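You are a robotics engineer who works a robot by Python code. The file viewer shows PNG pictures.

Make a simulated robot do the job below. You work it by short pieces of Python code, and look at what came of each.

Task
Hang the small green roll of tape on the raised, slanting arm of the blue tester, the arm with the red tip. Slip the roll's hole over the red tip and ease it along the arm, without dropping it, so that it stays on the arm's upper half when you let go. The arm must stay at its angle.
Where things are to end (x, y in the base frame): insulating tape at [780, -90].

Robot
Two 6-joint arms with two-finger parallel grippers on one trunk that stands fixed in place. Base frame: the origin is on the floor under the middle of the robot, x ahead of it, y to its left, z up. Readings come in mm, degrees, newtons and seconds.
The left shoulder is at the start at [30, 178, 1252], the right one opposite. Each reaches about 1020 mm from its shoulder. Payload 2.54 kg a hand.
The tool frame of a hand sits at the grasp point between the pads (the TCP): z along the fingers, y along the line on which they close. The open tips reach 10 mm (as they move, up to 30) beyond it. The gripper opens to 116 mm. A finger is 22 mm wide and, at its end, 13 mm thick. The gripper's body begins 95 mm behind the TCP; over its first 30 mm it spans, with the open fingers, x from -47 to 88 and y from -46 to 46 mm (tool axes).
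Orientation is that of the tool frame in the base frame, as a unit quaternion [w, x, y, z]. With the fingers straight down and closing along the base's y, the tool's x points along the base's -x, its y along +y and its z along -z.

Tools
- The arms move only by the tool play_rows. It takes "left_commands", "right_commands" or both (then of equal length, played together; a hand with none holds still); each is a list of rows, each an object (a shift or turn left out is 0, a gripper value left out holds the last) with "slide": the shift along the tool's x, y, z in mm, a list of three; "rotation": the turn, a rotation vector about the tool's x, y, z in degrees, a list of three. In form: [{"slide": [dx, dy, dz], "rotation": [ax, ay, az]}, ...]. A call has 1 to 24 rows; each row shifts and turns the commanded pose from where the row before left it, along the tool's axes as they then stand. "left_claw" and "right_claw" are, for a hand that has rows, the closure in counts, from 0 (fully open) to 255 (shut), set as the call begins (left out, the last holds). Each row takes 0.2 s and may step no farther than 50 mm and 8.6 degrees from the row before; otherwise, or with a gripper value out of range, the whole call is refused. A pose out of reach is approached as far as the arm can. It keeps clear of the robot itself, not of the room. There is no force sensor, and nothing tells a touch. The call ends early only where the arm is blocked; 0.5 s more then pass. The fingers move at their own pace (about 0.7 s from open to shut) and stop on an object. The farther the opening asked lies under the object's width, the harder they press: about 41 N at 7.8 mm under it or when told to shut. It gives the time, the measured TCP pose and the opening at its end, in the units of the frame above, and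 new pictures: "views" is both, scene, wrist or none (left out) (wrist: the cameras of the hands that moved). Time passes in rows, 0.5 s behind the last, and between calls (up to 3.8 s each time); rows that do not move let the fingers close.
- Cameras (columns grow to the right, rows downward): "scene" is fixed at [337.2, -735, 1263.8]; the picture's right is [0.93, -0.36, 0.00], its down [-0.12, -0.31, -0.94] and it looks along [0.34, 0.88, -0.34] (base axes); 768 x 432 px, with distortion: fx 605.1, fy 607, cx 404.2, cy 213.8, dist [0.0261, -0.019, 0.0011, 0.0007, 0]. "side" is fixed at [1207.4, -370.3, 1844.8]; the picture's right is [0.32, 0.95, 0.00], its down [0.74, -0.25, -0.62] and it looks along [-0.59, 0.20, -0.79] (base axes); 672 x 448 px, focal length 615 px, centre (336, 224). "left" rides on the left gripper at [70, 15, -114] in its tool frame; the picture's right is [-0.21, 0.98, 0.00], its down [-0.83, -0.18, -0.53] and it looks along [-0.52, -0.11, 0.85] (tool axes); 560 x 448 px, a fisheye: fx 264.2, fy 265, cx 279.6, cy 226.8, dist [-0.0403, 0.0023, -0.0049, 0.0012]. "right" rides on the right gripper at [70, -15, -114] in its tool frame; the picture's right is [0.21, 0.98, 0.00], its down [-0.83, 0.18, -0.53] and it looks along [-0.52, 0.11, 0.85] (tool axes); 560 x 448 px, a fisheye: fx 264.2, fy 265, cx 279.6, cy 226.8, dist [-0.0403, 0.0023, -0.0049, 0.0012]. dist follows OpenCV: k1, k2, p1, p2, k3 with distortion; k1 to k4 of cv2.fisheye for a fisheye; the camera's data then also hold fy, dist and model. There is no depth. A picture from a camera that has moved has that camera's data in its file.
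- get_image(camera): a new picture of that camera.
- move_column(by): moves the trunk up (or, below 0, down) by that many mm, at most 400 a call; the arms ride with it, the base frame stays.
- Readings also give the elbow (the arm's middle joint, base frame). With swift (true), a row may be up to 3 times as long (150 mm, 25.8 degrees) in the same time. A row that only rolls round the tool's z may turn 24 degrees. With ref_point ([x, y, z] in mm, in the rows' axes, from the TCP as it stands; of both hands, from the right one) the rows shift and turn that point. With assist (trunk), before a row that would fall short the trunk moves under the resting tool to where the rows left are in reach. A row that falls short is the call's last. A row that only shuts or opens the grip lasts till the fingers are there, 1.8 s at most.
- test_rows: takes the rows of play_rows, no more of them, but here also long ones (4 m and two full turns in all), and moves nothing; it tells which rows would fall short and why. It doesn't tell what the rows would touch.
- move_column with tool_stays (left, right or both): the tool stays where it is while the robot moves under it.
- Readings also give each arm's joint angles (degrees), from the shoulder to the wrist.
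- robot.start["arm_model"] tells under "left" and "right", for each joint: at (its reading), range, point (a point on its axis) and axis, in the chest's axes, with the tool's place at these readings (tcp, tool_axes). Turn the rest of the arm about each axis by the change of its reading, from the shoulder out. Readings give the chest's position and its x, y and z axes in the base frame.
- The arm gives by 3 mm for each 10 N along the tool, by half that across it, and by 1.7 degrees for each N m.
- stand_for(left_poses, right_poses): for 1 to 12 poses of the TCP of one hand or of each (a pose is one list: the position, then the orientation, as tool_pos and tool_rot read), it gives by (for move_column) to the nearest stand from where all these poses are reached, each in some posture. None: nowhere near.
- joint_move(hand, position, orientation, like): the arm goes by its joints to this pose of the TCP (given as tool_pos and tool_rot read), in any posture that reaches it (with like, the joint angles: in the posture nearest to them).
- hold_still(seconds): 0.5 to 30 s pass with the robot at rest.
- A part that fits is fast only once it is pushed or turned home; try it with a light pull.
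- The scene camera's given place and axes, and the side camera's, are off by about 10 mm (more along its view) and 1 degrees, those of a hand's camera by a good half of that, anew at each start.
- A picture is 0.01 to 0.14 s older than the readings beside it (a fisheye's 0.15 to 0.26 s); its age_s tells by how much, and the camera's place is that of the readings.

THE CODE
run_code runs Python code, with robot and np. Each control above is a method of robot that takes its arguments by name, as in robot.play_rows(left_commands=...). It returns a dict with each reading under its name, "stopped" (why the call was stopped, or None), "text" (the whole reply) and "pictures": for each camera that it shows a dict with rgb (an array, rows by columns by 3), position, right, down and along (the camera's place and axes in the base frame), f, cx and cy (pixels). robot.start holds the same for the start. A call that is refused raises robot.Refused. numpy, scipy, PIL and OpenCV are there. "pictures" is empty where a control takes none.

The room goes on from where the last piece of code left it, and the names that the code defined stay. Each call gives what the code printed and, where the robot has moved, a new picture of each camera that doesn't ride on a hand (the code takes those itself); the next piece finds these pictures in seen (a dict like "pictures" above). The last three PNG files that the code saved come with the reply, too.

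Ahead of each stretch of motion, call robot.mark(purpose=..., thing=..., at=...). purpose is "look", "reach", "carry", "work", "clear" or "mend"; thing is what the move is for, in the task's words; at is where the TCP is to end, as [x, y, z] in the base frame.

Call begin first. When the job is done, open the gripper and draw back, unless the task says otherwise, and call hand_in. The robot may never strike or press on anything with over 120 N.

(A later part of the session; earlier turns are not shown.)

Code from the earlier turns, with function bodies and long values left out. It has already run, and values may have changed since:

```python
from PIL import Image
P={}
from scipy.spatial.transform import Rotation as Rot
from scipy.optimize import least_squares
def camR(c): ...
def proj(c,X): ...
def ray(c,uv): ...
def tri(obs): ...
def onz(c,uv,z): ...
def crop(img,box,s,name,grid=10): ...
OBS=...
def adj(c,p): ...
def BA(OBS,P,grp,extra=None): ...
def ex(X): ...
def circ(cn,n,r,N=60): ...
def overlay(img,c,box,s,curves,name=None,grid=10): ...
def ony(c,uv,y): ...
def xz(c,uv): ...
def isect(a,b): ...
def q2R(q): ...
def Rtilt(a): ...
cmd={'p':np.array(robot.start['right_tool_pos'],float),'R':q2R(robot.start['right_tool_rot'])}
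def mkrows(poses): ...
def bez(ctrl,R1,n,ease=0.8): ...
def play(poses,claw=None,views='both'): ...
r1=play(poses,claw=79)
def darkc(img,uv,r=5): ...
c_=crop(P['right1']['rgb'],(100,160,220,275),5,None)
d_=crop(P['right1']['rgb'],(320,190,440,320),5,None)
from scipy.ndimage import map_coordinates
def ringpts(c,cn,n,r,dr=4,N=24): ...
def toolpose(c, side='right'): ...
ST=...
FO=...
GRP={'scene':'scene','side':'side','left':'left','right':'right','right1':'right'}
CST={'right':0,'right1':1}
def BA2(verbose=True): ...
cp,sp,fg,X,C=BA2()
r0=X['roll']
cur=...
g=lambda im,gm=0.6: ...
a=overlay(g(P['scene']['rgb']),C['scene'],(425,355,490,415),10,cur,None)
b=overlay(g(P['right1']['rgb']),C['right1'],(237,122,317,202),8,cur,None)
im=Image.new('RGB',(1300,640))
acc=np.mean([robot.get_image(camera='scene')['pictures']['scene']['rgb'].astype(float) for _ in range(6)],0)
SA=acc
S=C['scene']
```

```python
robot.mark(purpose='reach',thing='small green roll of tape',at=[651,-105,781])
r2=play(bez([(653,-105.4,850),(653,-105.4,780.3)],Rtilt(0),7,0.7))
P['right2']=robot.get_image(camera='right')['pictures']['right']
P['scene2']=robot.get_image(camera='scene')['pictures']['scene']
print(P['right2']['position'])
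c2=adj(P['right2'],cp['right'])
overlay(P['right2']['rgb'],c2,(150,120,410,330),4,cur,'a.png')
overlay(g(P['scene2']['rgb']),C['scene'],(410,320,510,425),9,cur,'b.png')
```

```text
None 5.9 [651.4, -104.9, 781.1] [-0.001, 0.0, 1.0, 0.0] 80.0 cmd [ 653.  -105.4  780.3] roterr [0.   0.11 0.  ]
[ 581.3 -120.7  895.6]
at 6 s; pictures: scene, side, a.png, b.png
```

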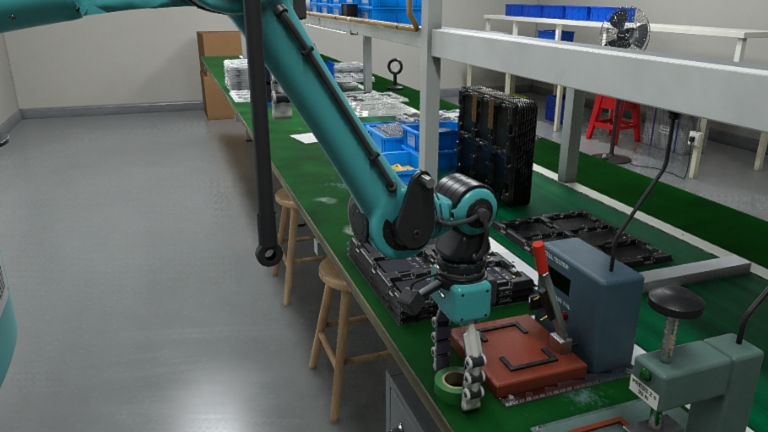

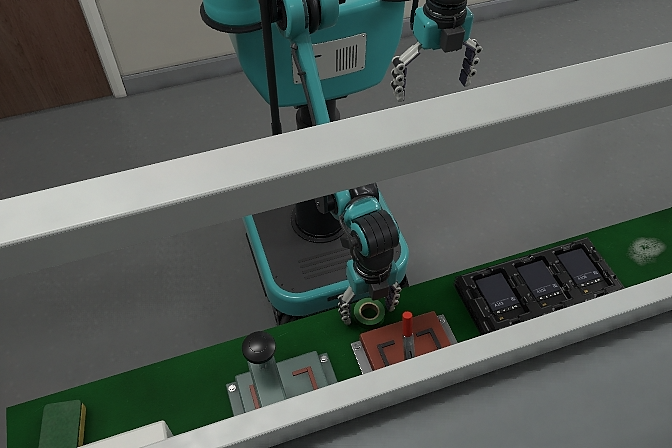

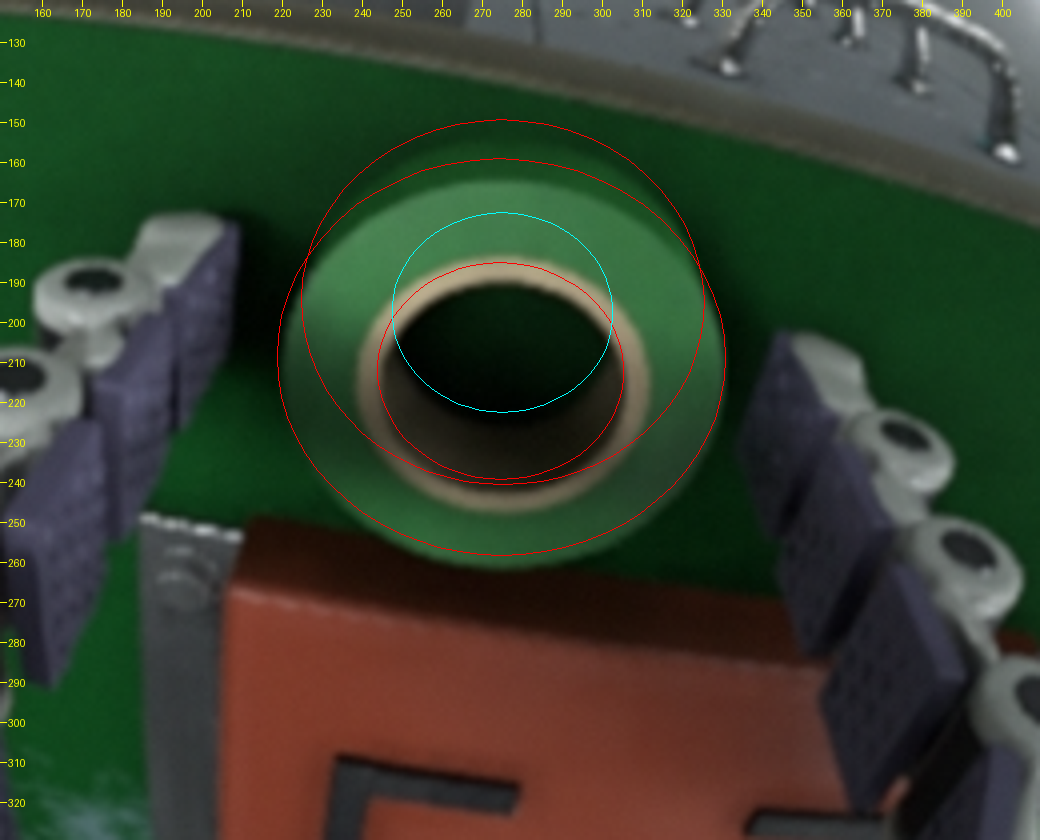

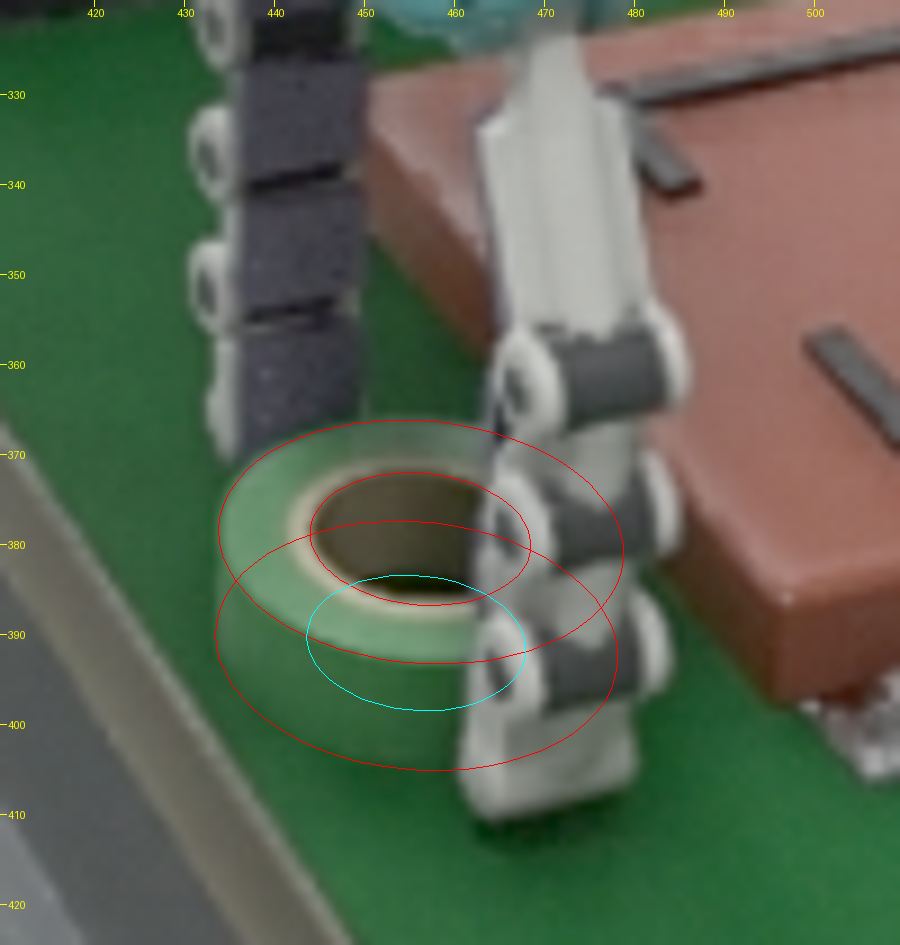

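```python
ST[2]=dict(p=np.array(r2['right_tool_pos']),R=q2R(r2['right_tool_rot']),o=80.0); GRP['right2']='right'; CST['right2']=2
def fitring(c,cn,n,r=18.5,Rout=None,N=24):
    uv=ringpts(c,cn,n,r,4,N)
    def f(x):
        out=[]
        for p in uv:
            d=ray(c,p); t=((cn-c['position'])@n)/(d@n); Q=c['position']+t*d
            a=np.cross(n,[0,1,0]);a/=np.linalg.norm(a);b=np.cross(n,a)
            out.append(np.linalg.norm(Q-(cn+x[0]*a+x[1]*b))-x[2])
        return np.array(out)
    s=least_squares(f,[0,0,r],loss='soft_l1',f_scale=0.3)
    a=np.cross(n,[0,1,0]);a/=np.linalg.norm(a);b=np.cross(n,a)
    c0=cn+s.x[0]*a+s.x[1]*b
    return c0,s.x[2],proj(c,c0)[0],np.std(s.fun),len(uv)
zz=np.array([0,0,1.])
for k,cc,d in [('right2',c2,[2.5,0,0]),('right1',C['right1'],[0,0,0]),('right',C['right'],[0,0,0]),('left',C['left'],[0,0,0]),('scene',C['scene'],[0,0,0]),('side',C['side'],[0,0,0])]:
    o=fitring(cc,r0+d,zz); print(k,o); OBS['roll'][k]=tuple(o[2])
OBS['bNR']['right2']=(237.5,313.5); OBS['pNR']['right2']=(206.5,266.5)
for x in [x for x in FO if x[1]=='right1']: FO.append((2,'right2')+x[2:])
FO+=[(2,'scene','K1',-1,(466.7,363.2)),(2,'scene','K2',-1,(465.6,378.5)),(2,'scene','K3',-1,(464.6,393.6)),(2,'scene','K3',1,(432.4,351.7)),(2,'scene','K2',1,(432.3,336.8))]
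cp,sp,fg,X,C=BA2()
for s in ST: print(s,ST[s]['p']+sp[s][:3])
```

```text
right2 (array([ 653.68430289, -104.21945312,  767.81116898]), np.float64(18.566114282760047), array([275.16827441, 218.02710649]), np.float64(0.14393782432108207), 24)
right1 (array([ 651.44161132, -104.69531227,  767.81116898]), np.float64(18.75530299116891), array([276.81279472, 164.03579443]), np.float64(0.12112467782769723), 24)
right (array([ 651.23260518, -104.84921616,  767.81116898]), np.float64(18.8181325598847), array([352.79542969, 200.35032094]), np.float64(0.2596948758333581), 24)
left (array([ 651.86143737, -106.21055034,  767.81116898]), np.float64(18.837979358696067), array([213.91378156, 223.87693242]), np.float64(0.24690139659752505), 24)
scene (array([ 651.38958396, -104.45696266,  767.81116898]), np.float64(18.810464001368427), array([456.21769288, 378.96730873]), np.float64(0.1492684479648288), 24)
side (array([ 650.7952498 , -105.41055253,  767.81116898]), np.float64(18.675193176722864), array([368.90102511, 310.62295855]), np.float64(0.17141256658233528), 24)
scene [ -8.29  -4.71 -16.05   0.48  -0.28   0.35]
side [-0.92  3.91 -2.73  0.48 -0.57 -0.26]
left [ 3.34  3.36 16.85  0.38 -0.3   0.3 ]
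right [ 3.27  0.33  1.18 -0.25  0.06 -0.16]
stop 0 [ 0.73  0.41  0.41  0.03 -0.07  0.   10.03 -0.05]
stop 1 [-1.100e-01 -2.100e-01 -4.400e-01  5.000e-02  0.000e+00  2.000e-02
  2.454e+01  1.200e-01]
stop 2 [-1.210e+00 -3.400e-01 -2.000e-02  0.000e+00  0.000e+00 -0.000e+00
  2.417e+01  3.200e-01]
finger [11.8 12.8 74.6 50.4 26.2 10.8]
roll [ 652.5 -104.4  767.7] [1.  0.8 1.6] {'scene': [-0.0, -0.1], 'side': [0.2, -0.1], 'left': [0.3, -0.1], 'right': [0.1, 0.1], 'right1': [-0.2, -0.0], 'right2': [-0.1, -0.1]}
tip [774.3 -93.3 949.6] [1.3 1.1 1.5] {'scene': [-0.2, 0.1], 'side': [-0.0, 0.0], 'left': [0.0, 0.0], 'right': [-0.1, 0.2]}
redb [786.4 -93.7 904.8] [1.5 1.3 1.8] {'scene': [-0.1, -0.1], 'side': [-0.3, 0.2], 'left': [0.2, 0.1], 'right': [0.1, 0.0]}
bNR [ 733.3 -115.7  773. ] [1.2 0.9 1.6] {'scene': [0.5, -0.0], 'side': [-0.1, -0.0], 'left': [0.2, 0.6], 'right': [-0.0, -0.1], 'right1': [0.3, -0.6], 'right2': [-0.0, 0.0]}
bNL [732.7  -8.3 772.9] [1.3 1.2 1.6] {'scene': [0.2, -0.1], 'side': [0.0, -0.1], 'left': [-0.0, -0.3]}
bFR [ 804.9 -114.9  772.7] [1.6 1.  1.7] {'scene': [-1.0, 0.1], 'left': [0.1, -0.0], 'right': [-0.1, 0.2], 'right1': [-0.2, 0.3]}
bFL [804.3  -8.1 772.9] [1.5 1.3 1.7] {'scene': [0.0, 0.3], 'left': [-0.4, -0.1], 'right1': [0.3, 0.3]}
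pNR [ 696.3 -140.6  768.8] [1.2 0.9 1.7] {'scene': [-0.4, 0.5], 'side': [-0.2, 0.3], 'left': [-0.6, 0.4], 'right': [1.0, 1.5], 'right1': [-0.1, 0.1], 'right2': [0.1, -0.1]}
pNL [695.1  17.5 768.7] [1.7 1.7 1.7] {'scene': [-0.6, 0.0], 'side': [0.3, 0.2], 'left': [-0.4, 0.5]}
pFL [843.5  17.1 768.7] [2.  1.7 1.7] {'scene': [-0.0, -0.6], 'left': [-0.1, 0.0], 'right1': [-0.1, -0.2]}
pFR [ 843.3 -140.4  768.8] [1.8 1.3 1.7] {'scene': [0.0, 0.2], 'right': [-0.1, 0.2], 'right1': [0.2, -0.1]}
boxTR [ 857.5 -138.5  895.1] [2.2 1.9 2.1] {'scene': [0.1, -0.1], 'right': [0.1, -0.2]}
pin1 [775.3 -93.3 864.3] [2.  1.2 2. ] {'scene': [0.3, -0.5], 'right1': [0.0, -0.4]}
pin2 [790.  -93.3 828.4] [1.9 1.3 2. ] {'scene': [-0.0, 0.0], 'right1': [-0.0, 0.0]}
[(0, 'right', 'K3', -1, [-1.0, -0.2]), (0, 'right', 'K2', -1, [-0.7, -0.2]), (0, 'right', 'K1', -1, [-0.2, 0.1]), (0, 'right', 'K3', 1, [0.1, -0.4]), (0, 'right', 'K2', 1, [-0.6, 0.0]), (0, 'right', 'K1', 1, [-1.4, 0.3]), (0, 'right', 'PN', -1, [0.0, -0.5]), (0, 'right', 'PF', -1, [-0.5, 1.1]), (0, 'right', 'PN', 1, [-0.5, -1.2]), (0, 'right', 'PF', 1, [-1.3, -1.1]), (1, 'right1', 'K3', -1, [-0.8, -0.4]), (1, 'right1', 'K2', -1, [-0.2, 0.0]), (1, 'right1', 'K1', -1, [0.7, 0.5]), (1, 'right1', 'K3', 1, [0.9, 0.1]), (1, 'right1', 'K2', 1, [0.1, -0.2]), (1, 'right1', 'K1', 1, [-0.8, -0.1]), (1, 'right1', 'PN', -1, [-0.3, -0.1]), (1, 'right1', 'PF', -1, [0.2, -0.9]), (1, 'right1', 'PN', 1, [0.4, 0.4]), (1, 'right1', 'PF', 1, [-0.6, 0.2]), (0, 'scene', 'K3', -1, [0.4, 1.5]), (0, 'scene', 'K2', -1, [-0.2, -0.1]), (0, 'scene', 'K1', -1, [-0.4, -0.1]), (0, 'scene', 'K1', 1, [0.1, 0.4]), (0, 'scene', 'K2', 1, [0.0, -0.1]), (0, 'scene', 'K3', 1, [-0.2, -0.3]), (0, 'scene', 'PN', 1, [0.9, -0.2]), (0, 'scene', 'PF', 1, [0.5, -0.7]), (1, 'scene', 'K1',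 -1, [-0.4, -0.5]), (1, 'scene', 'K2', -1, [0.0, 0.0]), (1, 'scene', 'K3', -1, [0.2, -0.0]), (1, 'scene', 'K3', 1, [-0.2, 0.6]), (1, 'scene', 'PN', 1, [0.4, 0.1]), (1, 'scene', 'PF', 1, [-0.1, -0.8]), (2, 'right2', 'K3', -1, [-0.1, -0.2]), (2, 'right2', 'K2', -1, [0.7, 0.2]), (2, 'right2', 'K1', -1, [1.8, 0.5]), (2, 'right2', 'K3', 1, [1.6, 0.2]), (2, 'right2', 'K2', 1, [0.9, -0.1]), (2, 'right2', 'K1', 1, [-0.0, -0.3]), (2, 'right2', 'PN', -1, [0.3, 0.1]), (2, 'right2', 'PF', -1, [0.8, -0.8]), (2, 'right2', 'PN', 1, [1.2, 0.6]), (2, 'right2', 'PF', 1, [0.2, 0.4]), (2, 'scene', 'K1', -1, [-0.2, -0.7]), (2, 'scene', 'K2', -1, [0.1, 0.1]), (2, 'scene', 'K3', -1, [0.3, 0.9]), (2, 'scene', 'K3', 1, [-0.2, -0.2]), (2, 'scene', 'K2', 1, [0.3, 0.2])]
0 [ 509.62759436 -306.98836477 1169.50761608]
1 [ 641.88832157 -107.40714322  901.35727058]
2 [ 650.19026718 -105.24235157  781.07905404]
at 6 s; pictures: none, as the robot has not moved
```

```python
r3=play([(cmd['p'].copy(),cmd['R'])],claw=140)
P['right3']=robot.get_image(camera='right')['pictures']['right']
c3=adj(P['right3'],cp['right'])
p3=np.array(r3['right_tool_pos']); R3=q2R(r3['right_tool_rot'])
o=fitring(c3,p3+R3.apply([-2.3,0,13.4]),zz); print(o, R3.inv().apply(o[0]-p3))
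rr=o[0]
overlay(P['right3']['rgb'],c3,(150,120,410,330),4,[(circ(rr,zz,31.2),'red'),(circ(rr,zz,17),'red'),(circ(rr-19*zz,zz,17),'cyan')],'a.png')
OFF=np.array([-2.2,0.3,1.0])  # actual minus commanded
RC=np.array([-2.3,0,22.9])
T=X['tip']; J=X['redb']; a1=(T-J); a1[1]=0; a1/=np.linalg.norm(a1)
def pose_for(cn,tilt):
    R=Rtilt(tilt); return np.array(cn)-R.apply(RC)-OFF,R
pe,Re=pose_for(T+a1*29.5,15); print(pe)
carry=bez([(653,-105,900),(672,-101,1020),(735,-95,1050),pe],Re,12,0.7)
for p,R in carry:
    cn=p+OFF+R.apply(RC); n=R.apply([0,0,-1]); 
    pts=np.vstack([circ(cn-9.5*n,n,r) for r in (17,24,31)]+[circ(cn+9.5*n,n,31)])
    d=min(np.linalg.norm(pts-(T-a1*t),axis=1).min() for t in range(0,120,5))
    print(p.round(0),round(d-8,1))
print(np.round([np.linalg.norm(r['slide']) for r in mkrows(carry)],1))
```

```text
None 7.2 [650.7, -103.1, 782.6] [0.0, 0.0, 1.0, -0.001] 60.2 cmd [ 653.  -105.4  780.3] roterr [0.11 0.   0.  ]
(array([ 652.91215114, -105.56788722,  769.2000268 ]), np.float64(18.414433185631136), array([272.91181918, 217.13931355]), np.float64(0.11928519728142273), 24) [-2.21215114 -2.44108236 13.40488217]
[760.66851976 -93.62588743 998.55929939]
[ 653. -105.  789.] 127.5
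[ 653. -105.  802.] 121.6
[ 654. -105.  823.] 114.1
[ 656. -105.  853.] 103.8
[ 661. -104.  890.] 89.0
[ 669. -103.  932.] 69.2
[ 683. -101.  972.] 47.8
[ 703.  -99. 1004.] 38.2
[ 728.  -96. 1020.] 39.9
[ 747.  -95. 1015.] 31.8
[ 756.  -94. 1006.] 23.5
[761. -94. 999.] 18.2
[ 8.4 13.  20.9 30.  37.9 42.5 42.4 37.8 29.5 20.4 12.9  8.4]
at 7 s; pictures: scene, side, a.png
```

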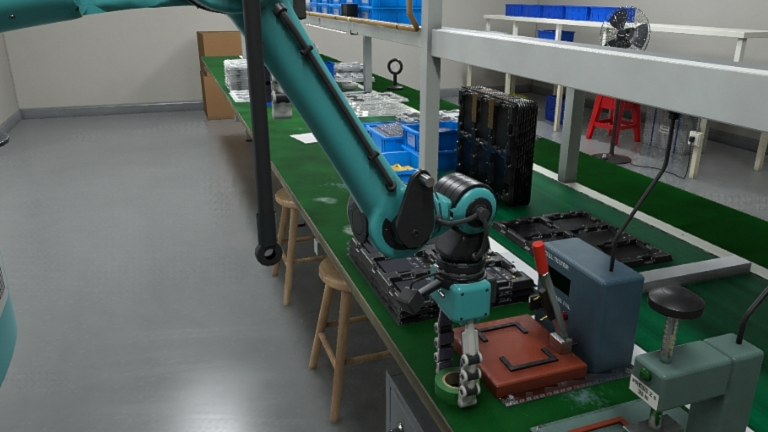

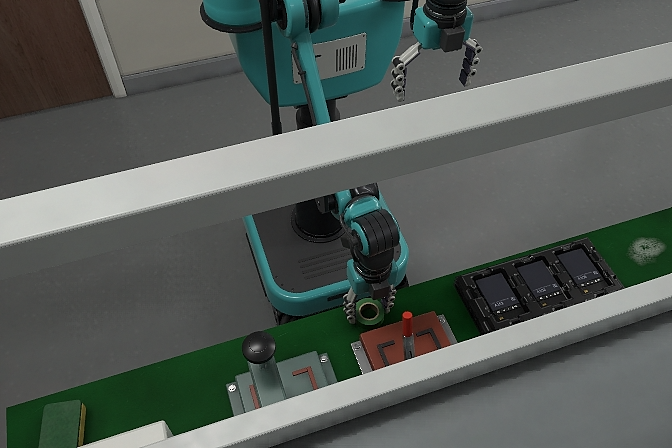

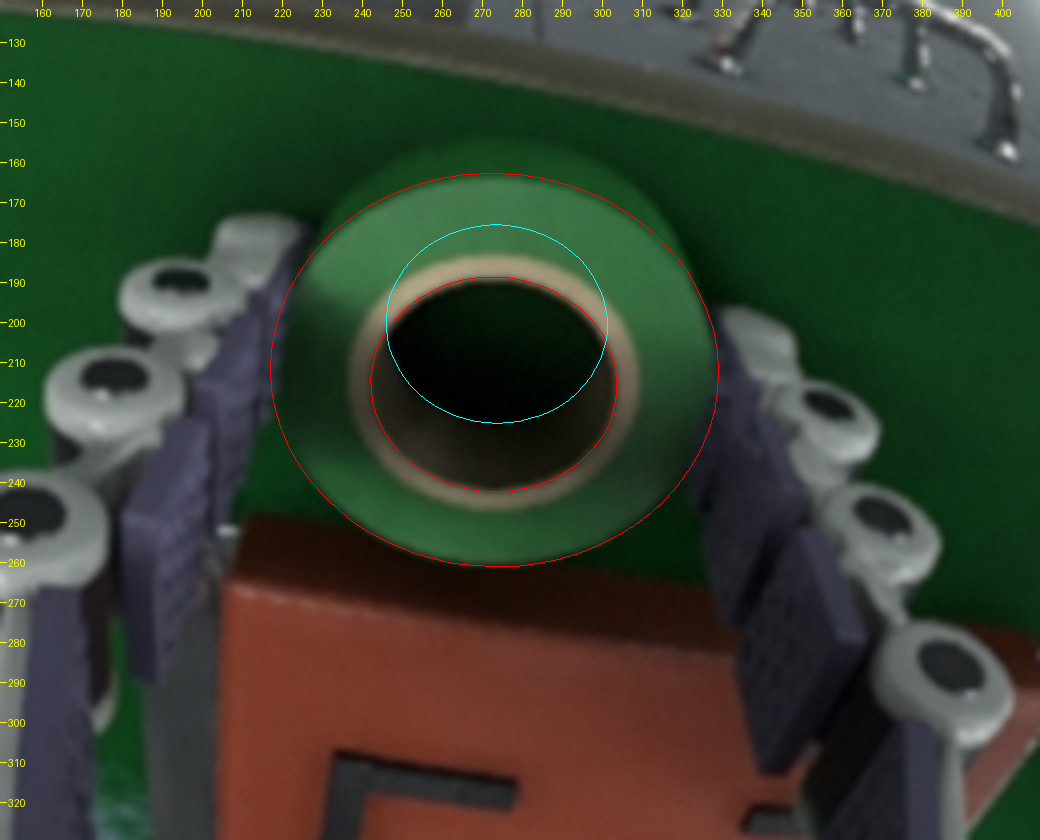

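```python
robot.mark(purpose='carry',thing='small green roll of tape',at=[758,-94,1000])
r4=play(carry)
P['right4']=robot.get_image(camera='right')['pictures']['right']
P['scene4']=robot.get_image(camera='scene')['pictures']['scene']
P['left4']=robot.get_image(camera='left')['pictures']['left']
print(P['right4']['position'],r4['pictures']['right']['position'])
crop(P['right4']['rgb'],(190,100,370,280),6,'a.png')
crop(g(P['scene4']['rgb']),(490,170,590,310),8,'b.png')
crop(g(P['left4']['rgb']),(170,280,290,400),8,'c.png')
```

```text
None 10.0 [758.3, -91.6, 1000.3] [0.131, 0.0, 0.991, 0.0] 60.2 cmd [760.7 -93.6 998.6] roterr [ 0.   -0.06  0.  ]
[ 661.1 -107.9 1092.6] [ 661.1 -107.9 1092.6]
at 10 s; pictures: scene, side, a.png, b.png, c.png
```

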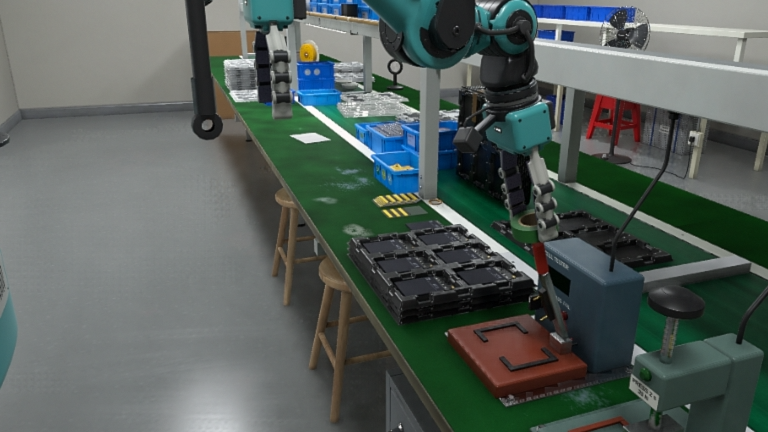

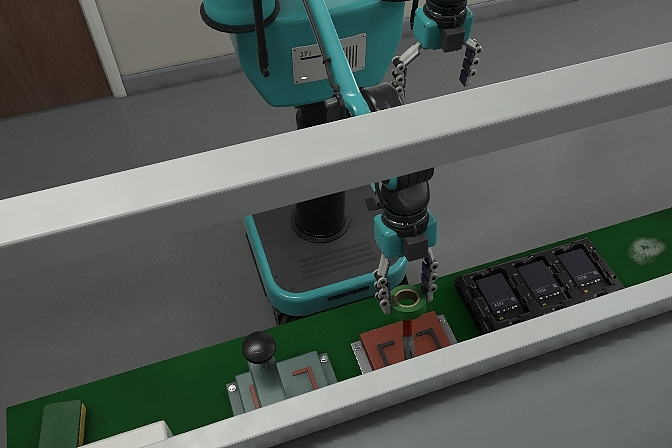

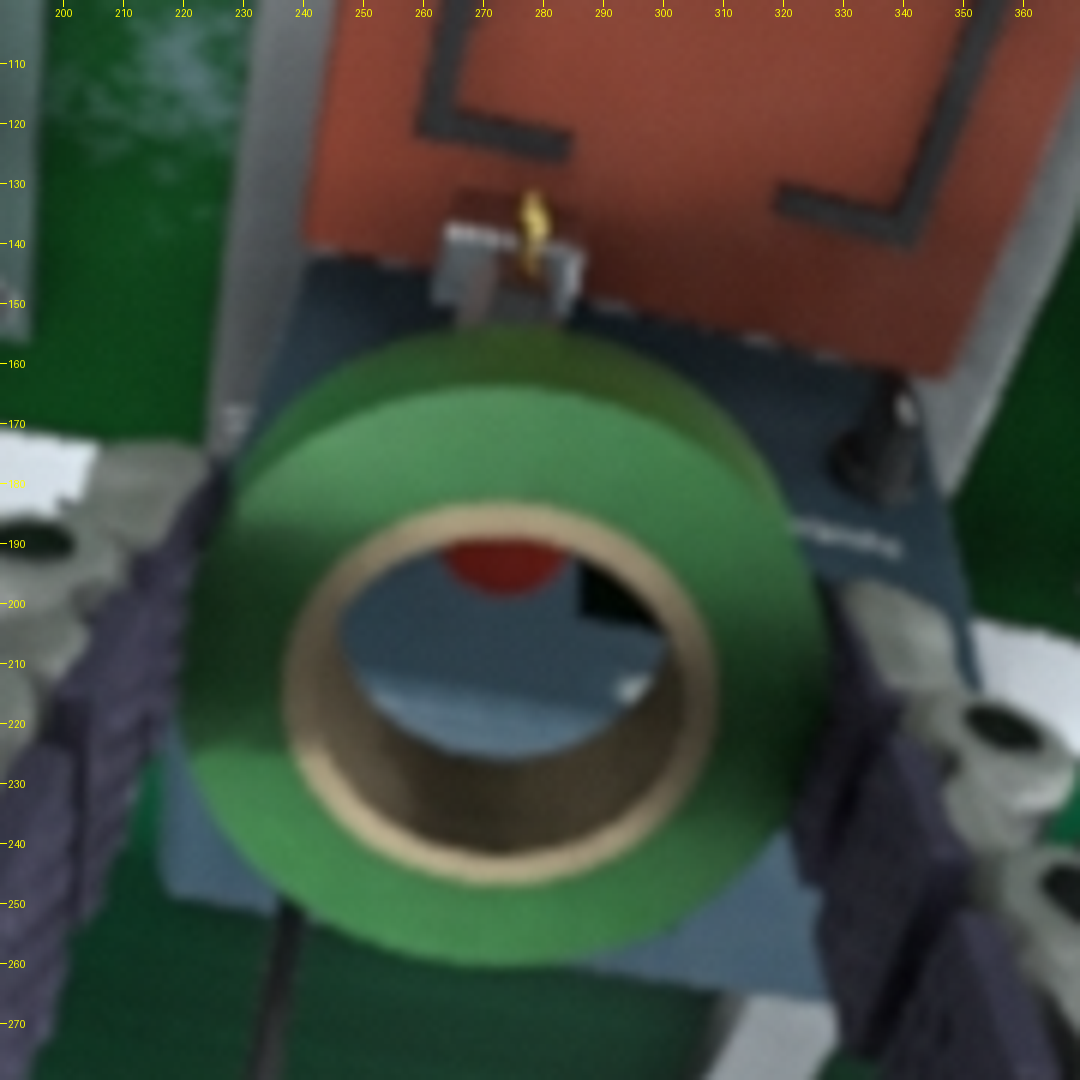

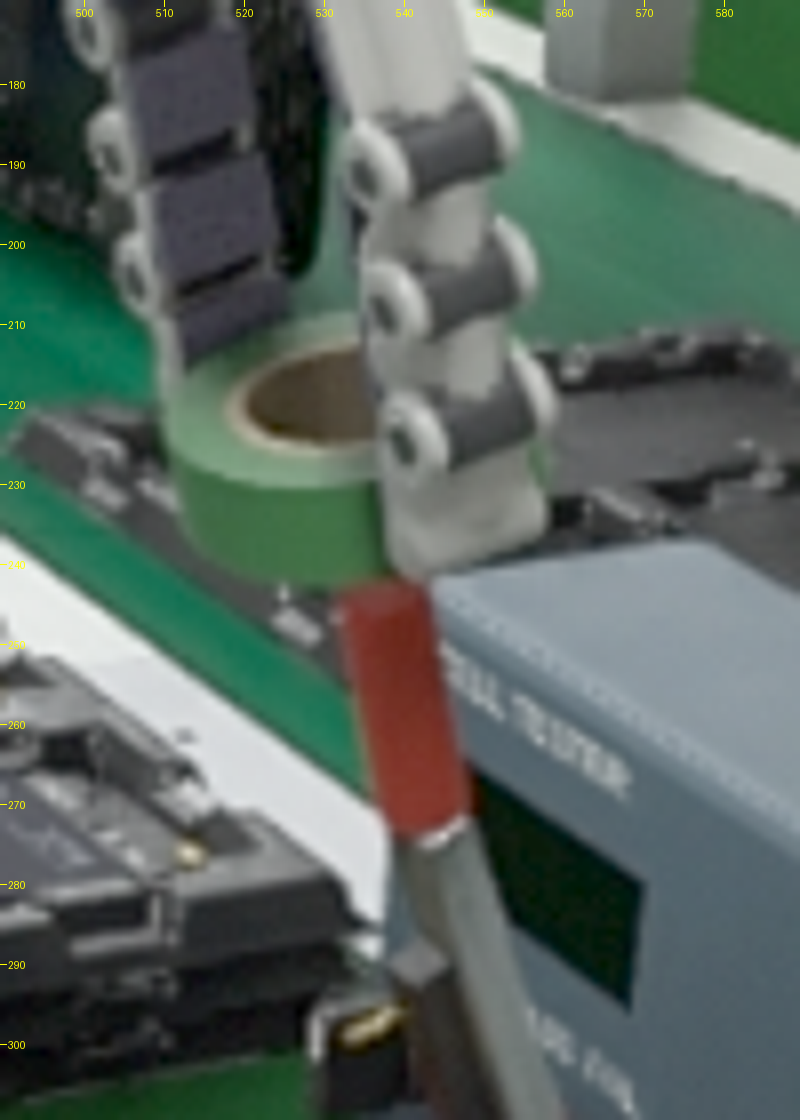

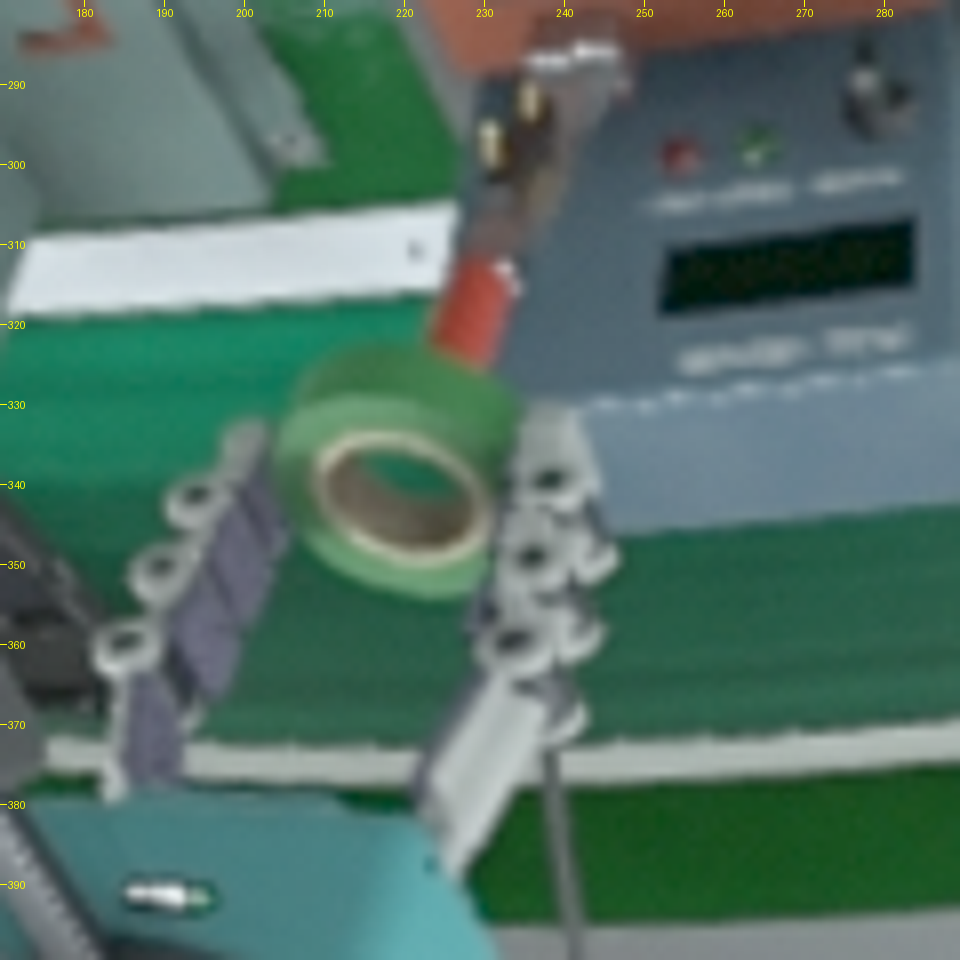

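```python
ST[4]=dict(p=np.array(r4['right_tool_pos']),R=q2R(r4['right_tool_rot']),o=60.2); GRP['right4']='right'; CST['right4']=4
OBS['bFR']['right4']=(262.3,119.8); OBS['bFL']['right4']=(340,137); OBS['pFR']['right4']=(240,140); OBS['pFL']['right4']=(347.5,162.5)
OBS['pin1']['right4']=(278.4,132.5); OBS['pin1']['left']=(230.7,295.5)
OBS['tip']['right4']=(273.7,188.3)
OBS['lampR']={'right1':(274,329.5),'left':(254.5,298.7),'scene':(564,315.3)}
FO+=[(4,'scene','K1',-1,(535,191.4)),(4,'scene','K2',-1,(537.4,207.8)),(4,'scene','K3',-1,(539.7,224.2)),(4,'scene','K3',1,(506.4,204.9)),(4,'scene','K2',1,(503.2,189.3)),
     (4,'right4','K3',-1,(194.3,189.7)),(4,'right4','K3',1,(356.7,220.6)),(4,'right4','K2',-1,(177.9,213.6)),(4,'right4','K2',1,(370,247.7))]
cp,sp,fg,X,C=BA2(False)
for s in ST: print(s,(ST[s]['p']+sp[s][:3]).round(1),sp[s].round(2))
for k in ['tip','redb','pin1','pin2','roll']: print(k,X[k].round(1),{c:np.round(proj(C[c],X[k])[0]-uv,1).tolist() for c,uv in OBS[k].items()})
p4=ST[4]['p']+sp[4][:3]; R4=ST[4]['R']; n4=R4.apply([0,0,-1])
o=fitring(C['right4'],p4+R4.apply([-2.3,0,13.4]),n4); print(o,R4.inv().apply(o[0]-p4))
RC=R4.inv().apply(o[0]-p4)+[0,0,9.5]; print('RC',RC)
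cn=p4+R4.apply(RC); print('tip in roll frame',R4.inv().apply(X['tip']-cn))
def frame(ang):
    a=np.radians(ang); return np.array([-np.sin(a),0,np.cos(a)]),np.array([np.cos(a),0,np.sin(a)])
def boxe(O,s_,n_,sr,nr,w):
    V={(i,j,k):O+s_*sr[i]+n_*nr[j]+np.array([0,(k-.5)*w,0]) for i in(0,1) for j in(0,1) for k in(0,1)}
    return [np.array([V[a],V[b]]) for a in V for b in V if a<b and sum(x!=y for x,y in zip(a,b))==1]
def armcur(O,ang=21.4,th=10,w=15,bl=7.5,bw=9,L=30.5):
    s_,n_=frame(ang)
    cur=[(e,'cyan') for e in boxe(O,s_,n_,(-85,L),(0,th),w)]+[(e,'magenta') for e in boxe(O,s_,n_,(-52,0),(-bl,0),bw)]
    cur+=[(np.array([O+s_*t-n_*bl,O+s_*t-n_*19.5]),'red') for t in(-6.5,-45.5)]
    cur+=[(circ(X['tip'],a1,7.8),'yellow'),(circ(X['redb'],a1,7.8),'yellow')]
    return cur
O=np.array([792.4,X['pin1'][1],877.2])
a=overlay(g(SA),C['scene'],(522,235,577,342),10,armcur(O),None,5)
b=overlay(g(P['right1']['rgb']),C['right1'],(235,295,280,400),10,armcur(O),None,5)
c_=overlay(g(P['right4']['rgb']),C['right4'],(250,115,300,210),10,armcur(O),None,5)
im=Image.new('RGB',(1520,1070)); im.paste(a,(0,0)); im.paste(b,(555,0)); im.paste(c_,(1010,0)); im.save('a.png')
```

```text
0 [ 509.4 -306.8 1169.5] [ 0.49  0.56  0.43  0.04 -0.07  0.02 10.08 -0.09]
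1 [ 641.8 -107.6  901.1] [-1.800e-01 -4.100e-01 -6.800e-01  3.000e-02  2.000e-02 -0.000e+00
  2.451e+01  9.000e-02]
2 [ 650.  -105.5  781.1] [-1.35 -0.61 -0.04  0.   -0.   -0.   24.16  0.3 ]
4 [ 758.5  -91.4 1000.5] [ 2.200e-01  1.900e-01  1.700e-01  2.000e-02 -1.000e-02  0.000e+00
  2.861e+01 -3.200e-01]
tip [774.6 -92.8 949.2] {'scene': [-0.3, 0.0], 'side': [0.1, 0.1], 'left': [0.2, 0.0], 'right': [0.1, 0.2], 'right4': [-0.2, -0.0]}
redb [786.6 -93.6 904.6] {'scene': [-0.1, -0.1], 'side': [-0.4, 0.2], 'left': [0.2, 0.1], 'right': [0.1, 0.1]}
pin1 [774.3 -94.1 864.4] {'scene': [-0.1, -0.3], 'right1': [-0.3, -0.7], 'right4': [0.5, 0.6], 'left': [-0.7, 0.1]}
pin2 [789.7 -93.6 828.3] {'scene': [-0.1, 0.1], 'right1': [-0.0, 0.1]}
roll [ 652.4 -104.5  767.6] {'scene': [0.0, -0.1], 'side': [0.2, -0.0], 'left': [0.3, -0.2], 'right': [0.0, 0.1], 'right1': [-0.1, 0.0], 'right2': [-0.1, -0.1]}
(array([763.9036212 , -92.43175184, 988.03659101]), np.float64(18.446517386046832), array([272.86827513, 217.10649693]), np.float64(0.20020717899503407), 24) [-1.96574092 -1.02478438 13.4       ]
RC [-1.96574092 -1.02478438 22.9       ]
tip in roll frame [-0.25861    -0.40517577 30.73824203]
at 10 s; pictures: a.png
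```

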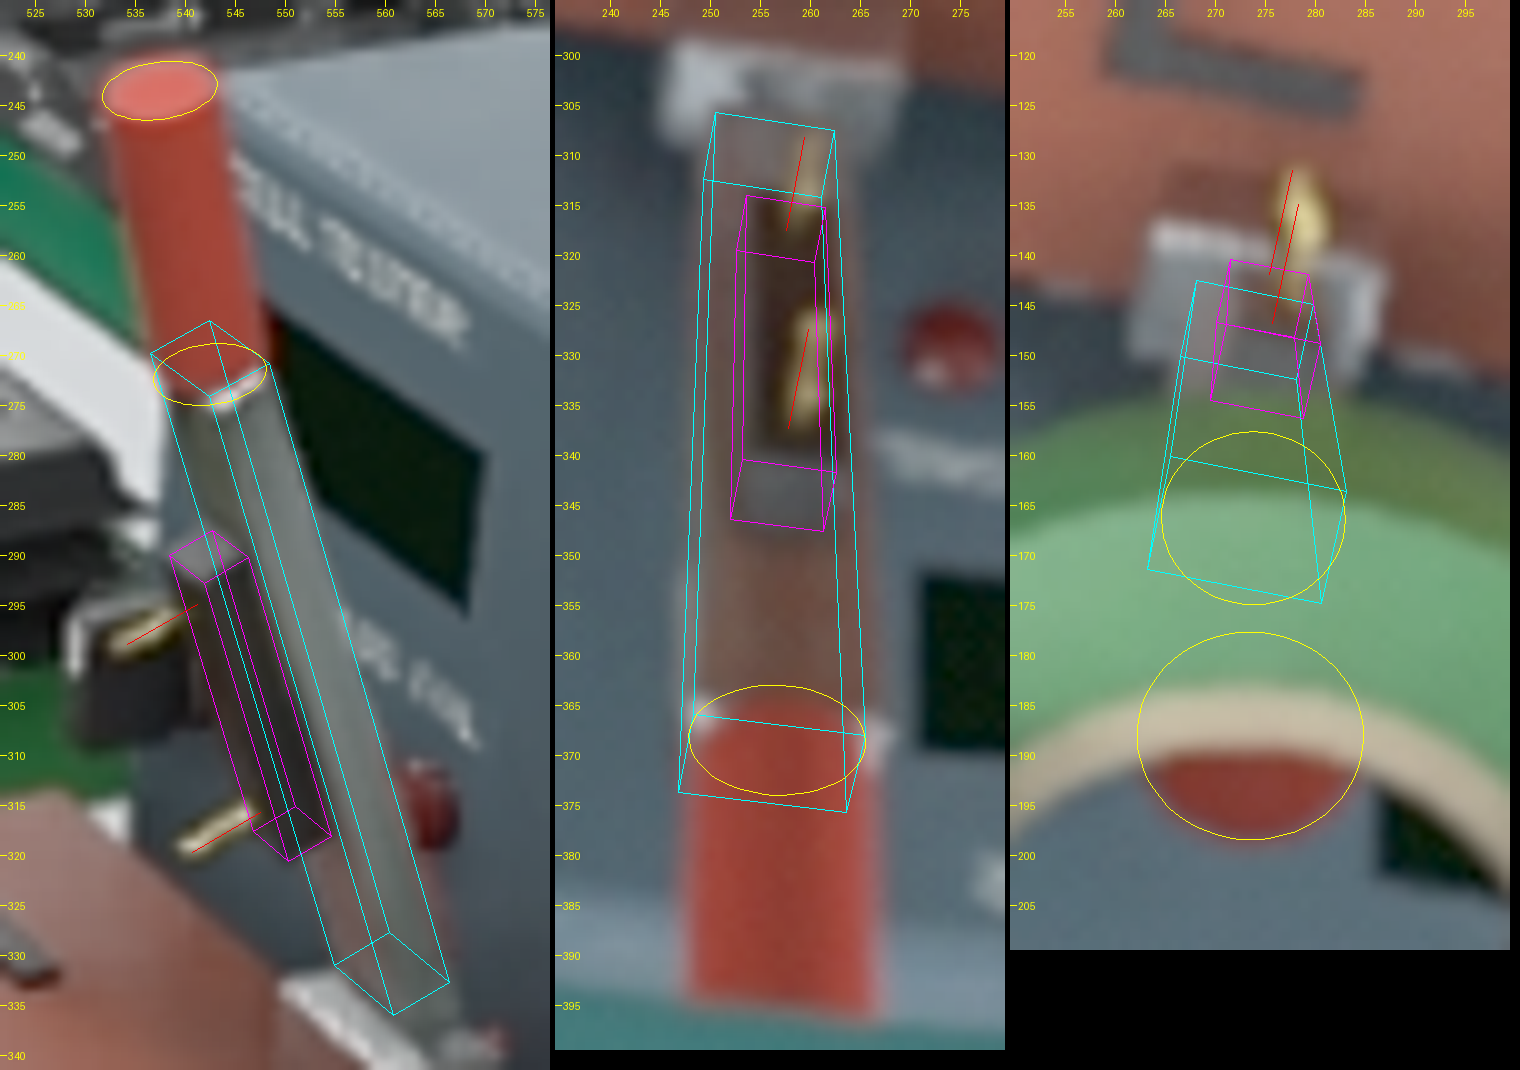

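```python
O=np.array([792.4,-93.2,877.2]); ANG=21.4; sv,nv=frame(ANG)
OFF=p4-cmd['p']; print('OFF',OFF)
def barc(Q): return np.array([(Q-O)@nv,(Q-O)@sv,Q[1]-O[1]])
def world(n,s,y=0): return O+n*nv+s*sv+np.array([0,y,0])
def rollof(p,R): return p+OFF+R.apply(RC),R.apply([0,0,-1])
def armpts():
    pts=[circ(X['tip']-a1*t,a1,8,24) for t in np.arange(0,47,1.5)]
    for s in np.arange(-60,30.6,1.0): pts.append(np.array([world(n,s,y) for n in(0,10) for y in(-8,8)]))
    for s in np.arange(-52,0.1,1.0): pts.append(np.array([world(n,s,y) for n in(-7.7,-4,0) for y in(-4.8,4.8)]))
    return np.vstack(pts)
AP=armpts()
def clear(p,R):
    cn,n=rollof(p,R); d=AP-cn; h=d@n; r=np.linalg.norm(d-np.outer(h,n),axis=1)
    dr=np.maximum(16.6-r,r-31); dh=np.abs(h)-9.5
    return np.where((dr>0)&(dh>0),np.hypot(dr,dh),np.maximum(dr,dh)).min()
print(barc(rollof(cmd['p'],cmd['R'])[0]),barc(X['tip']),barc(X['redb']))
def bezpose(ctrl,t0,t1,n,ease=0.6):
    ctrl=[np.array(c,float) for c in ctrl]; out=[]
    u=np.arange(1,n+1)/n; u=u-ease*np.sin(2*np.pi*u)/(2*np.pi)
    for t in u:
        pts=ctrl
        while len(pts)>1: pts=[(1-t)*a+t*b for a,b in zip(pts[:-1],pts[1:])]
        out.append(pose_for(world(*pts[0]),t0+(t1-t0)*t))
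    return out
b0=barc(rollof(cmd['p'],cmd['R'])[0])
thread=bezpose([b0,(8.8,66,0.2),(5.5,36,0),(11,17,0)],15,ANG,12)
for p,R in thread: print(p.round(1),barc(rollof(p,R)[0]).round(1),round(clear(p,R),1))
print(clear(*pose_for(world(13.9,10.2),ANG)),pose_for(world(13.9,10.2),ANG)[0]+OFF)
print(robot.test_rows(right_commands=mkrows(thread))['text'])
```

```text
OFF [-2.14496217  2.21891997  1.90625187]
[ 12.83673094 104.15143138   0.76824816] [ 9.72392536 73.57197574  0.36307239] [ 4.56597317 27.60551206 -0.36996039]
[761.7 -93.7 994.6] [ 12.4 100.1   0.7] 19.0
[763.  -93.8 989.3] [11.8 94.7  0.6] 14.4
[764.9 -93.9 981.9] [11.  87.1  0.5] 9.3
[767.4 -94.  972.1] [10.1 77.   0.4] 8.4
[770.4 -94.1 960.8] [ 9.1 65.4  0.3] 8.0
[773.8 -94.2 949.2] [ 8.3 53.4  0.2] 7.2
[777.3 -94.3 938.7] [ 8.1 42.4  0.1] 6.1
[780.6 -94.4 930.3] [ 8.4 33.3  0. ] 5.0
[783.4 -94.4 924.1] [ 9.1 26.6  0. ] 4.2
[785.6 -94.4 920.1] [ 9.8 22.   0. ] 3.4
[787.2 -94.4 917.5] [10.4 19.1  0. ] 2.8
[788.4 -94.4 915.7] [11. 17.  0.] 2.8
0.5622320755037507 [791.43403976 -92.17521562 912.37248158]
every row is in reach
at 10 s; pictures: scene, side
```

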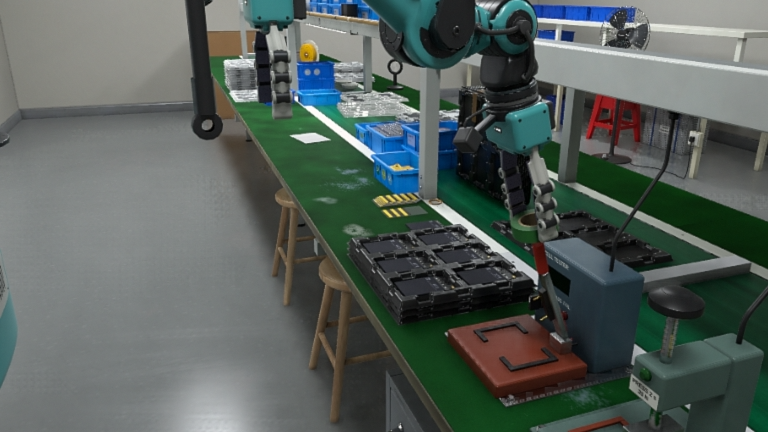

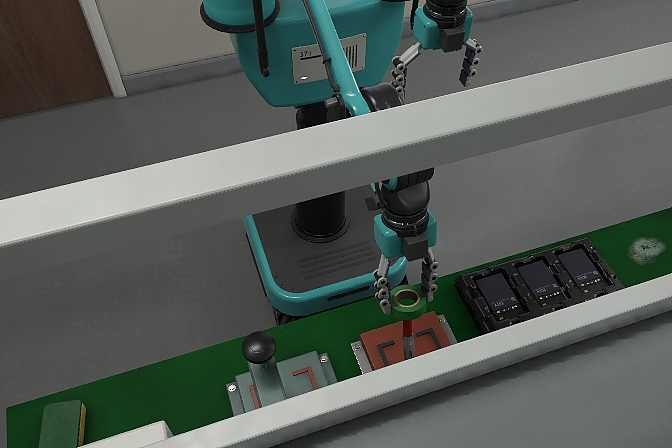

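```python
robot.mark(purpose='carry',thing='small green roll of tape',at=[791,-92,912])
r5=play(thread)
P['right5']=robot.get_image(camera='right')['pictures']['right']
S5=np.mean([robot.get_image(camera='scene')['pictures']['scene']['rgb'].astype(float) for _ in range(4)],0)
P['left5']=robot.get_image(camera='left')['pictures']['left']
p5=np.array(r5['right_tool_pos']);R5=q2R(r5['right_tool_rot'])
print(barc(p5+R5.apply(RC)))
c5=adj(P['right5'],cp['right'])
def rollcur(cn,n): return [(circ(cn+h*n,n,r),'red') for h in(-9.5,9.5) for r in(16.75,31)]
overlay(P['right5']['rgb'],c5,(190,120,370,330),5,armcur(O,w=16),'a.png')
overlay(g(S5),C['scene'],(505,220,585,325),10,rollcur(*rollof(cmd['p'],cmd['R']))+[(circ(X['tip'],a1,7.8),'yellow')],'b.png',5)
crop(g(S5),(505,220,585,325),10,'c.png',5)
```

```text
None 12.8 [786.6, -93.5, 917.6] [0.186, 0.0, 0.983, 0.001] 59.8 cmd [788.4 -94.4 915.7] roterr [-0.11 -0.03  0.02]
[11.31797312 16.82997845 -1.28053139]
at 13 s; pictures: scene, side, a.png, b.png, c.png
```

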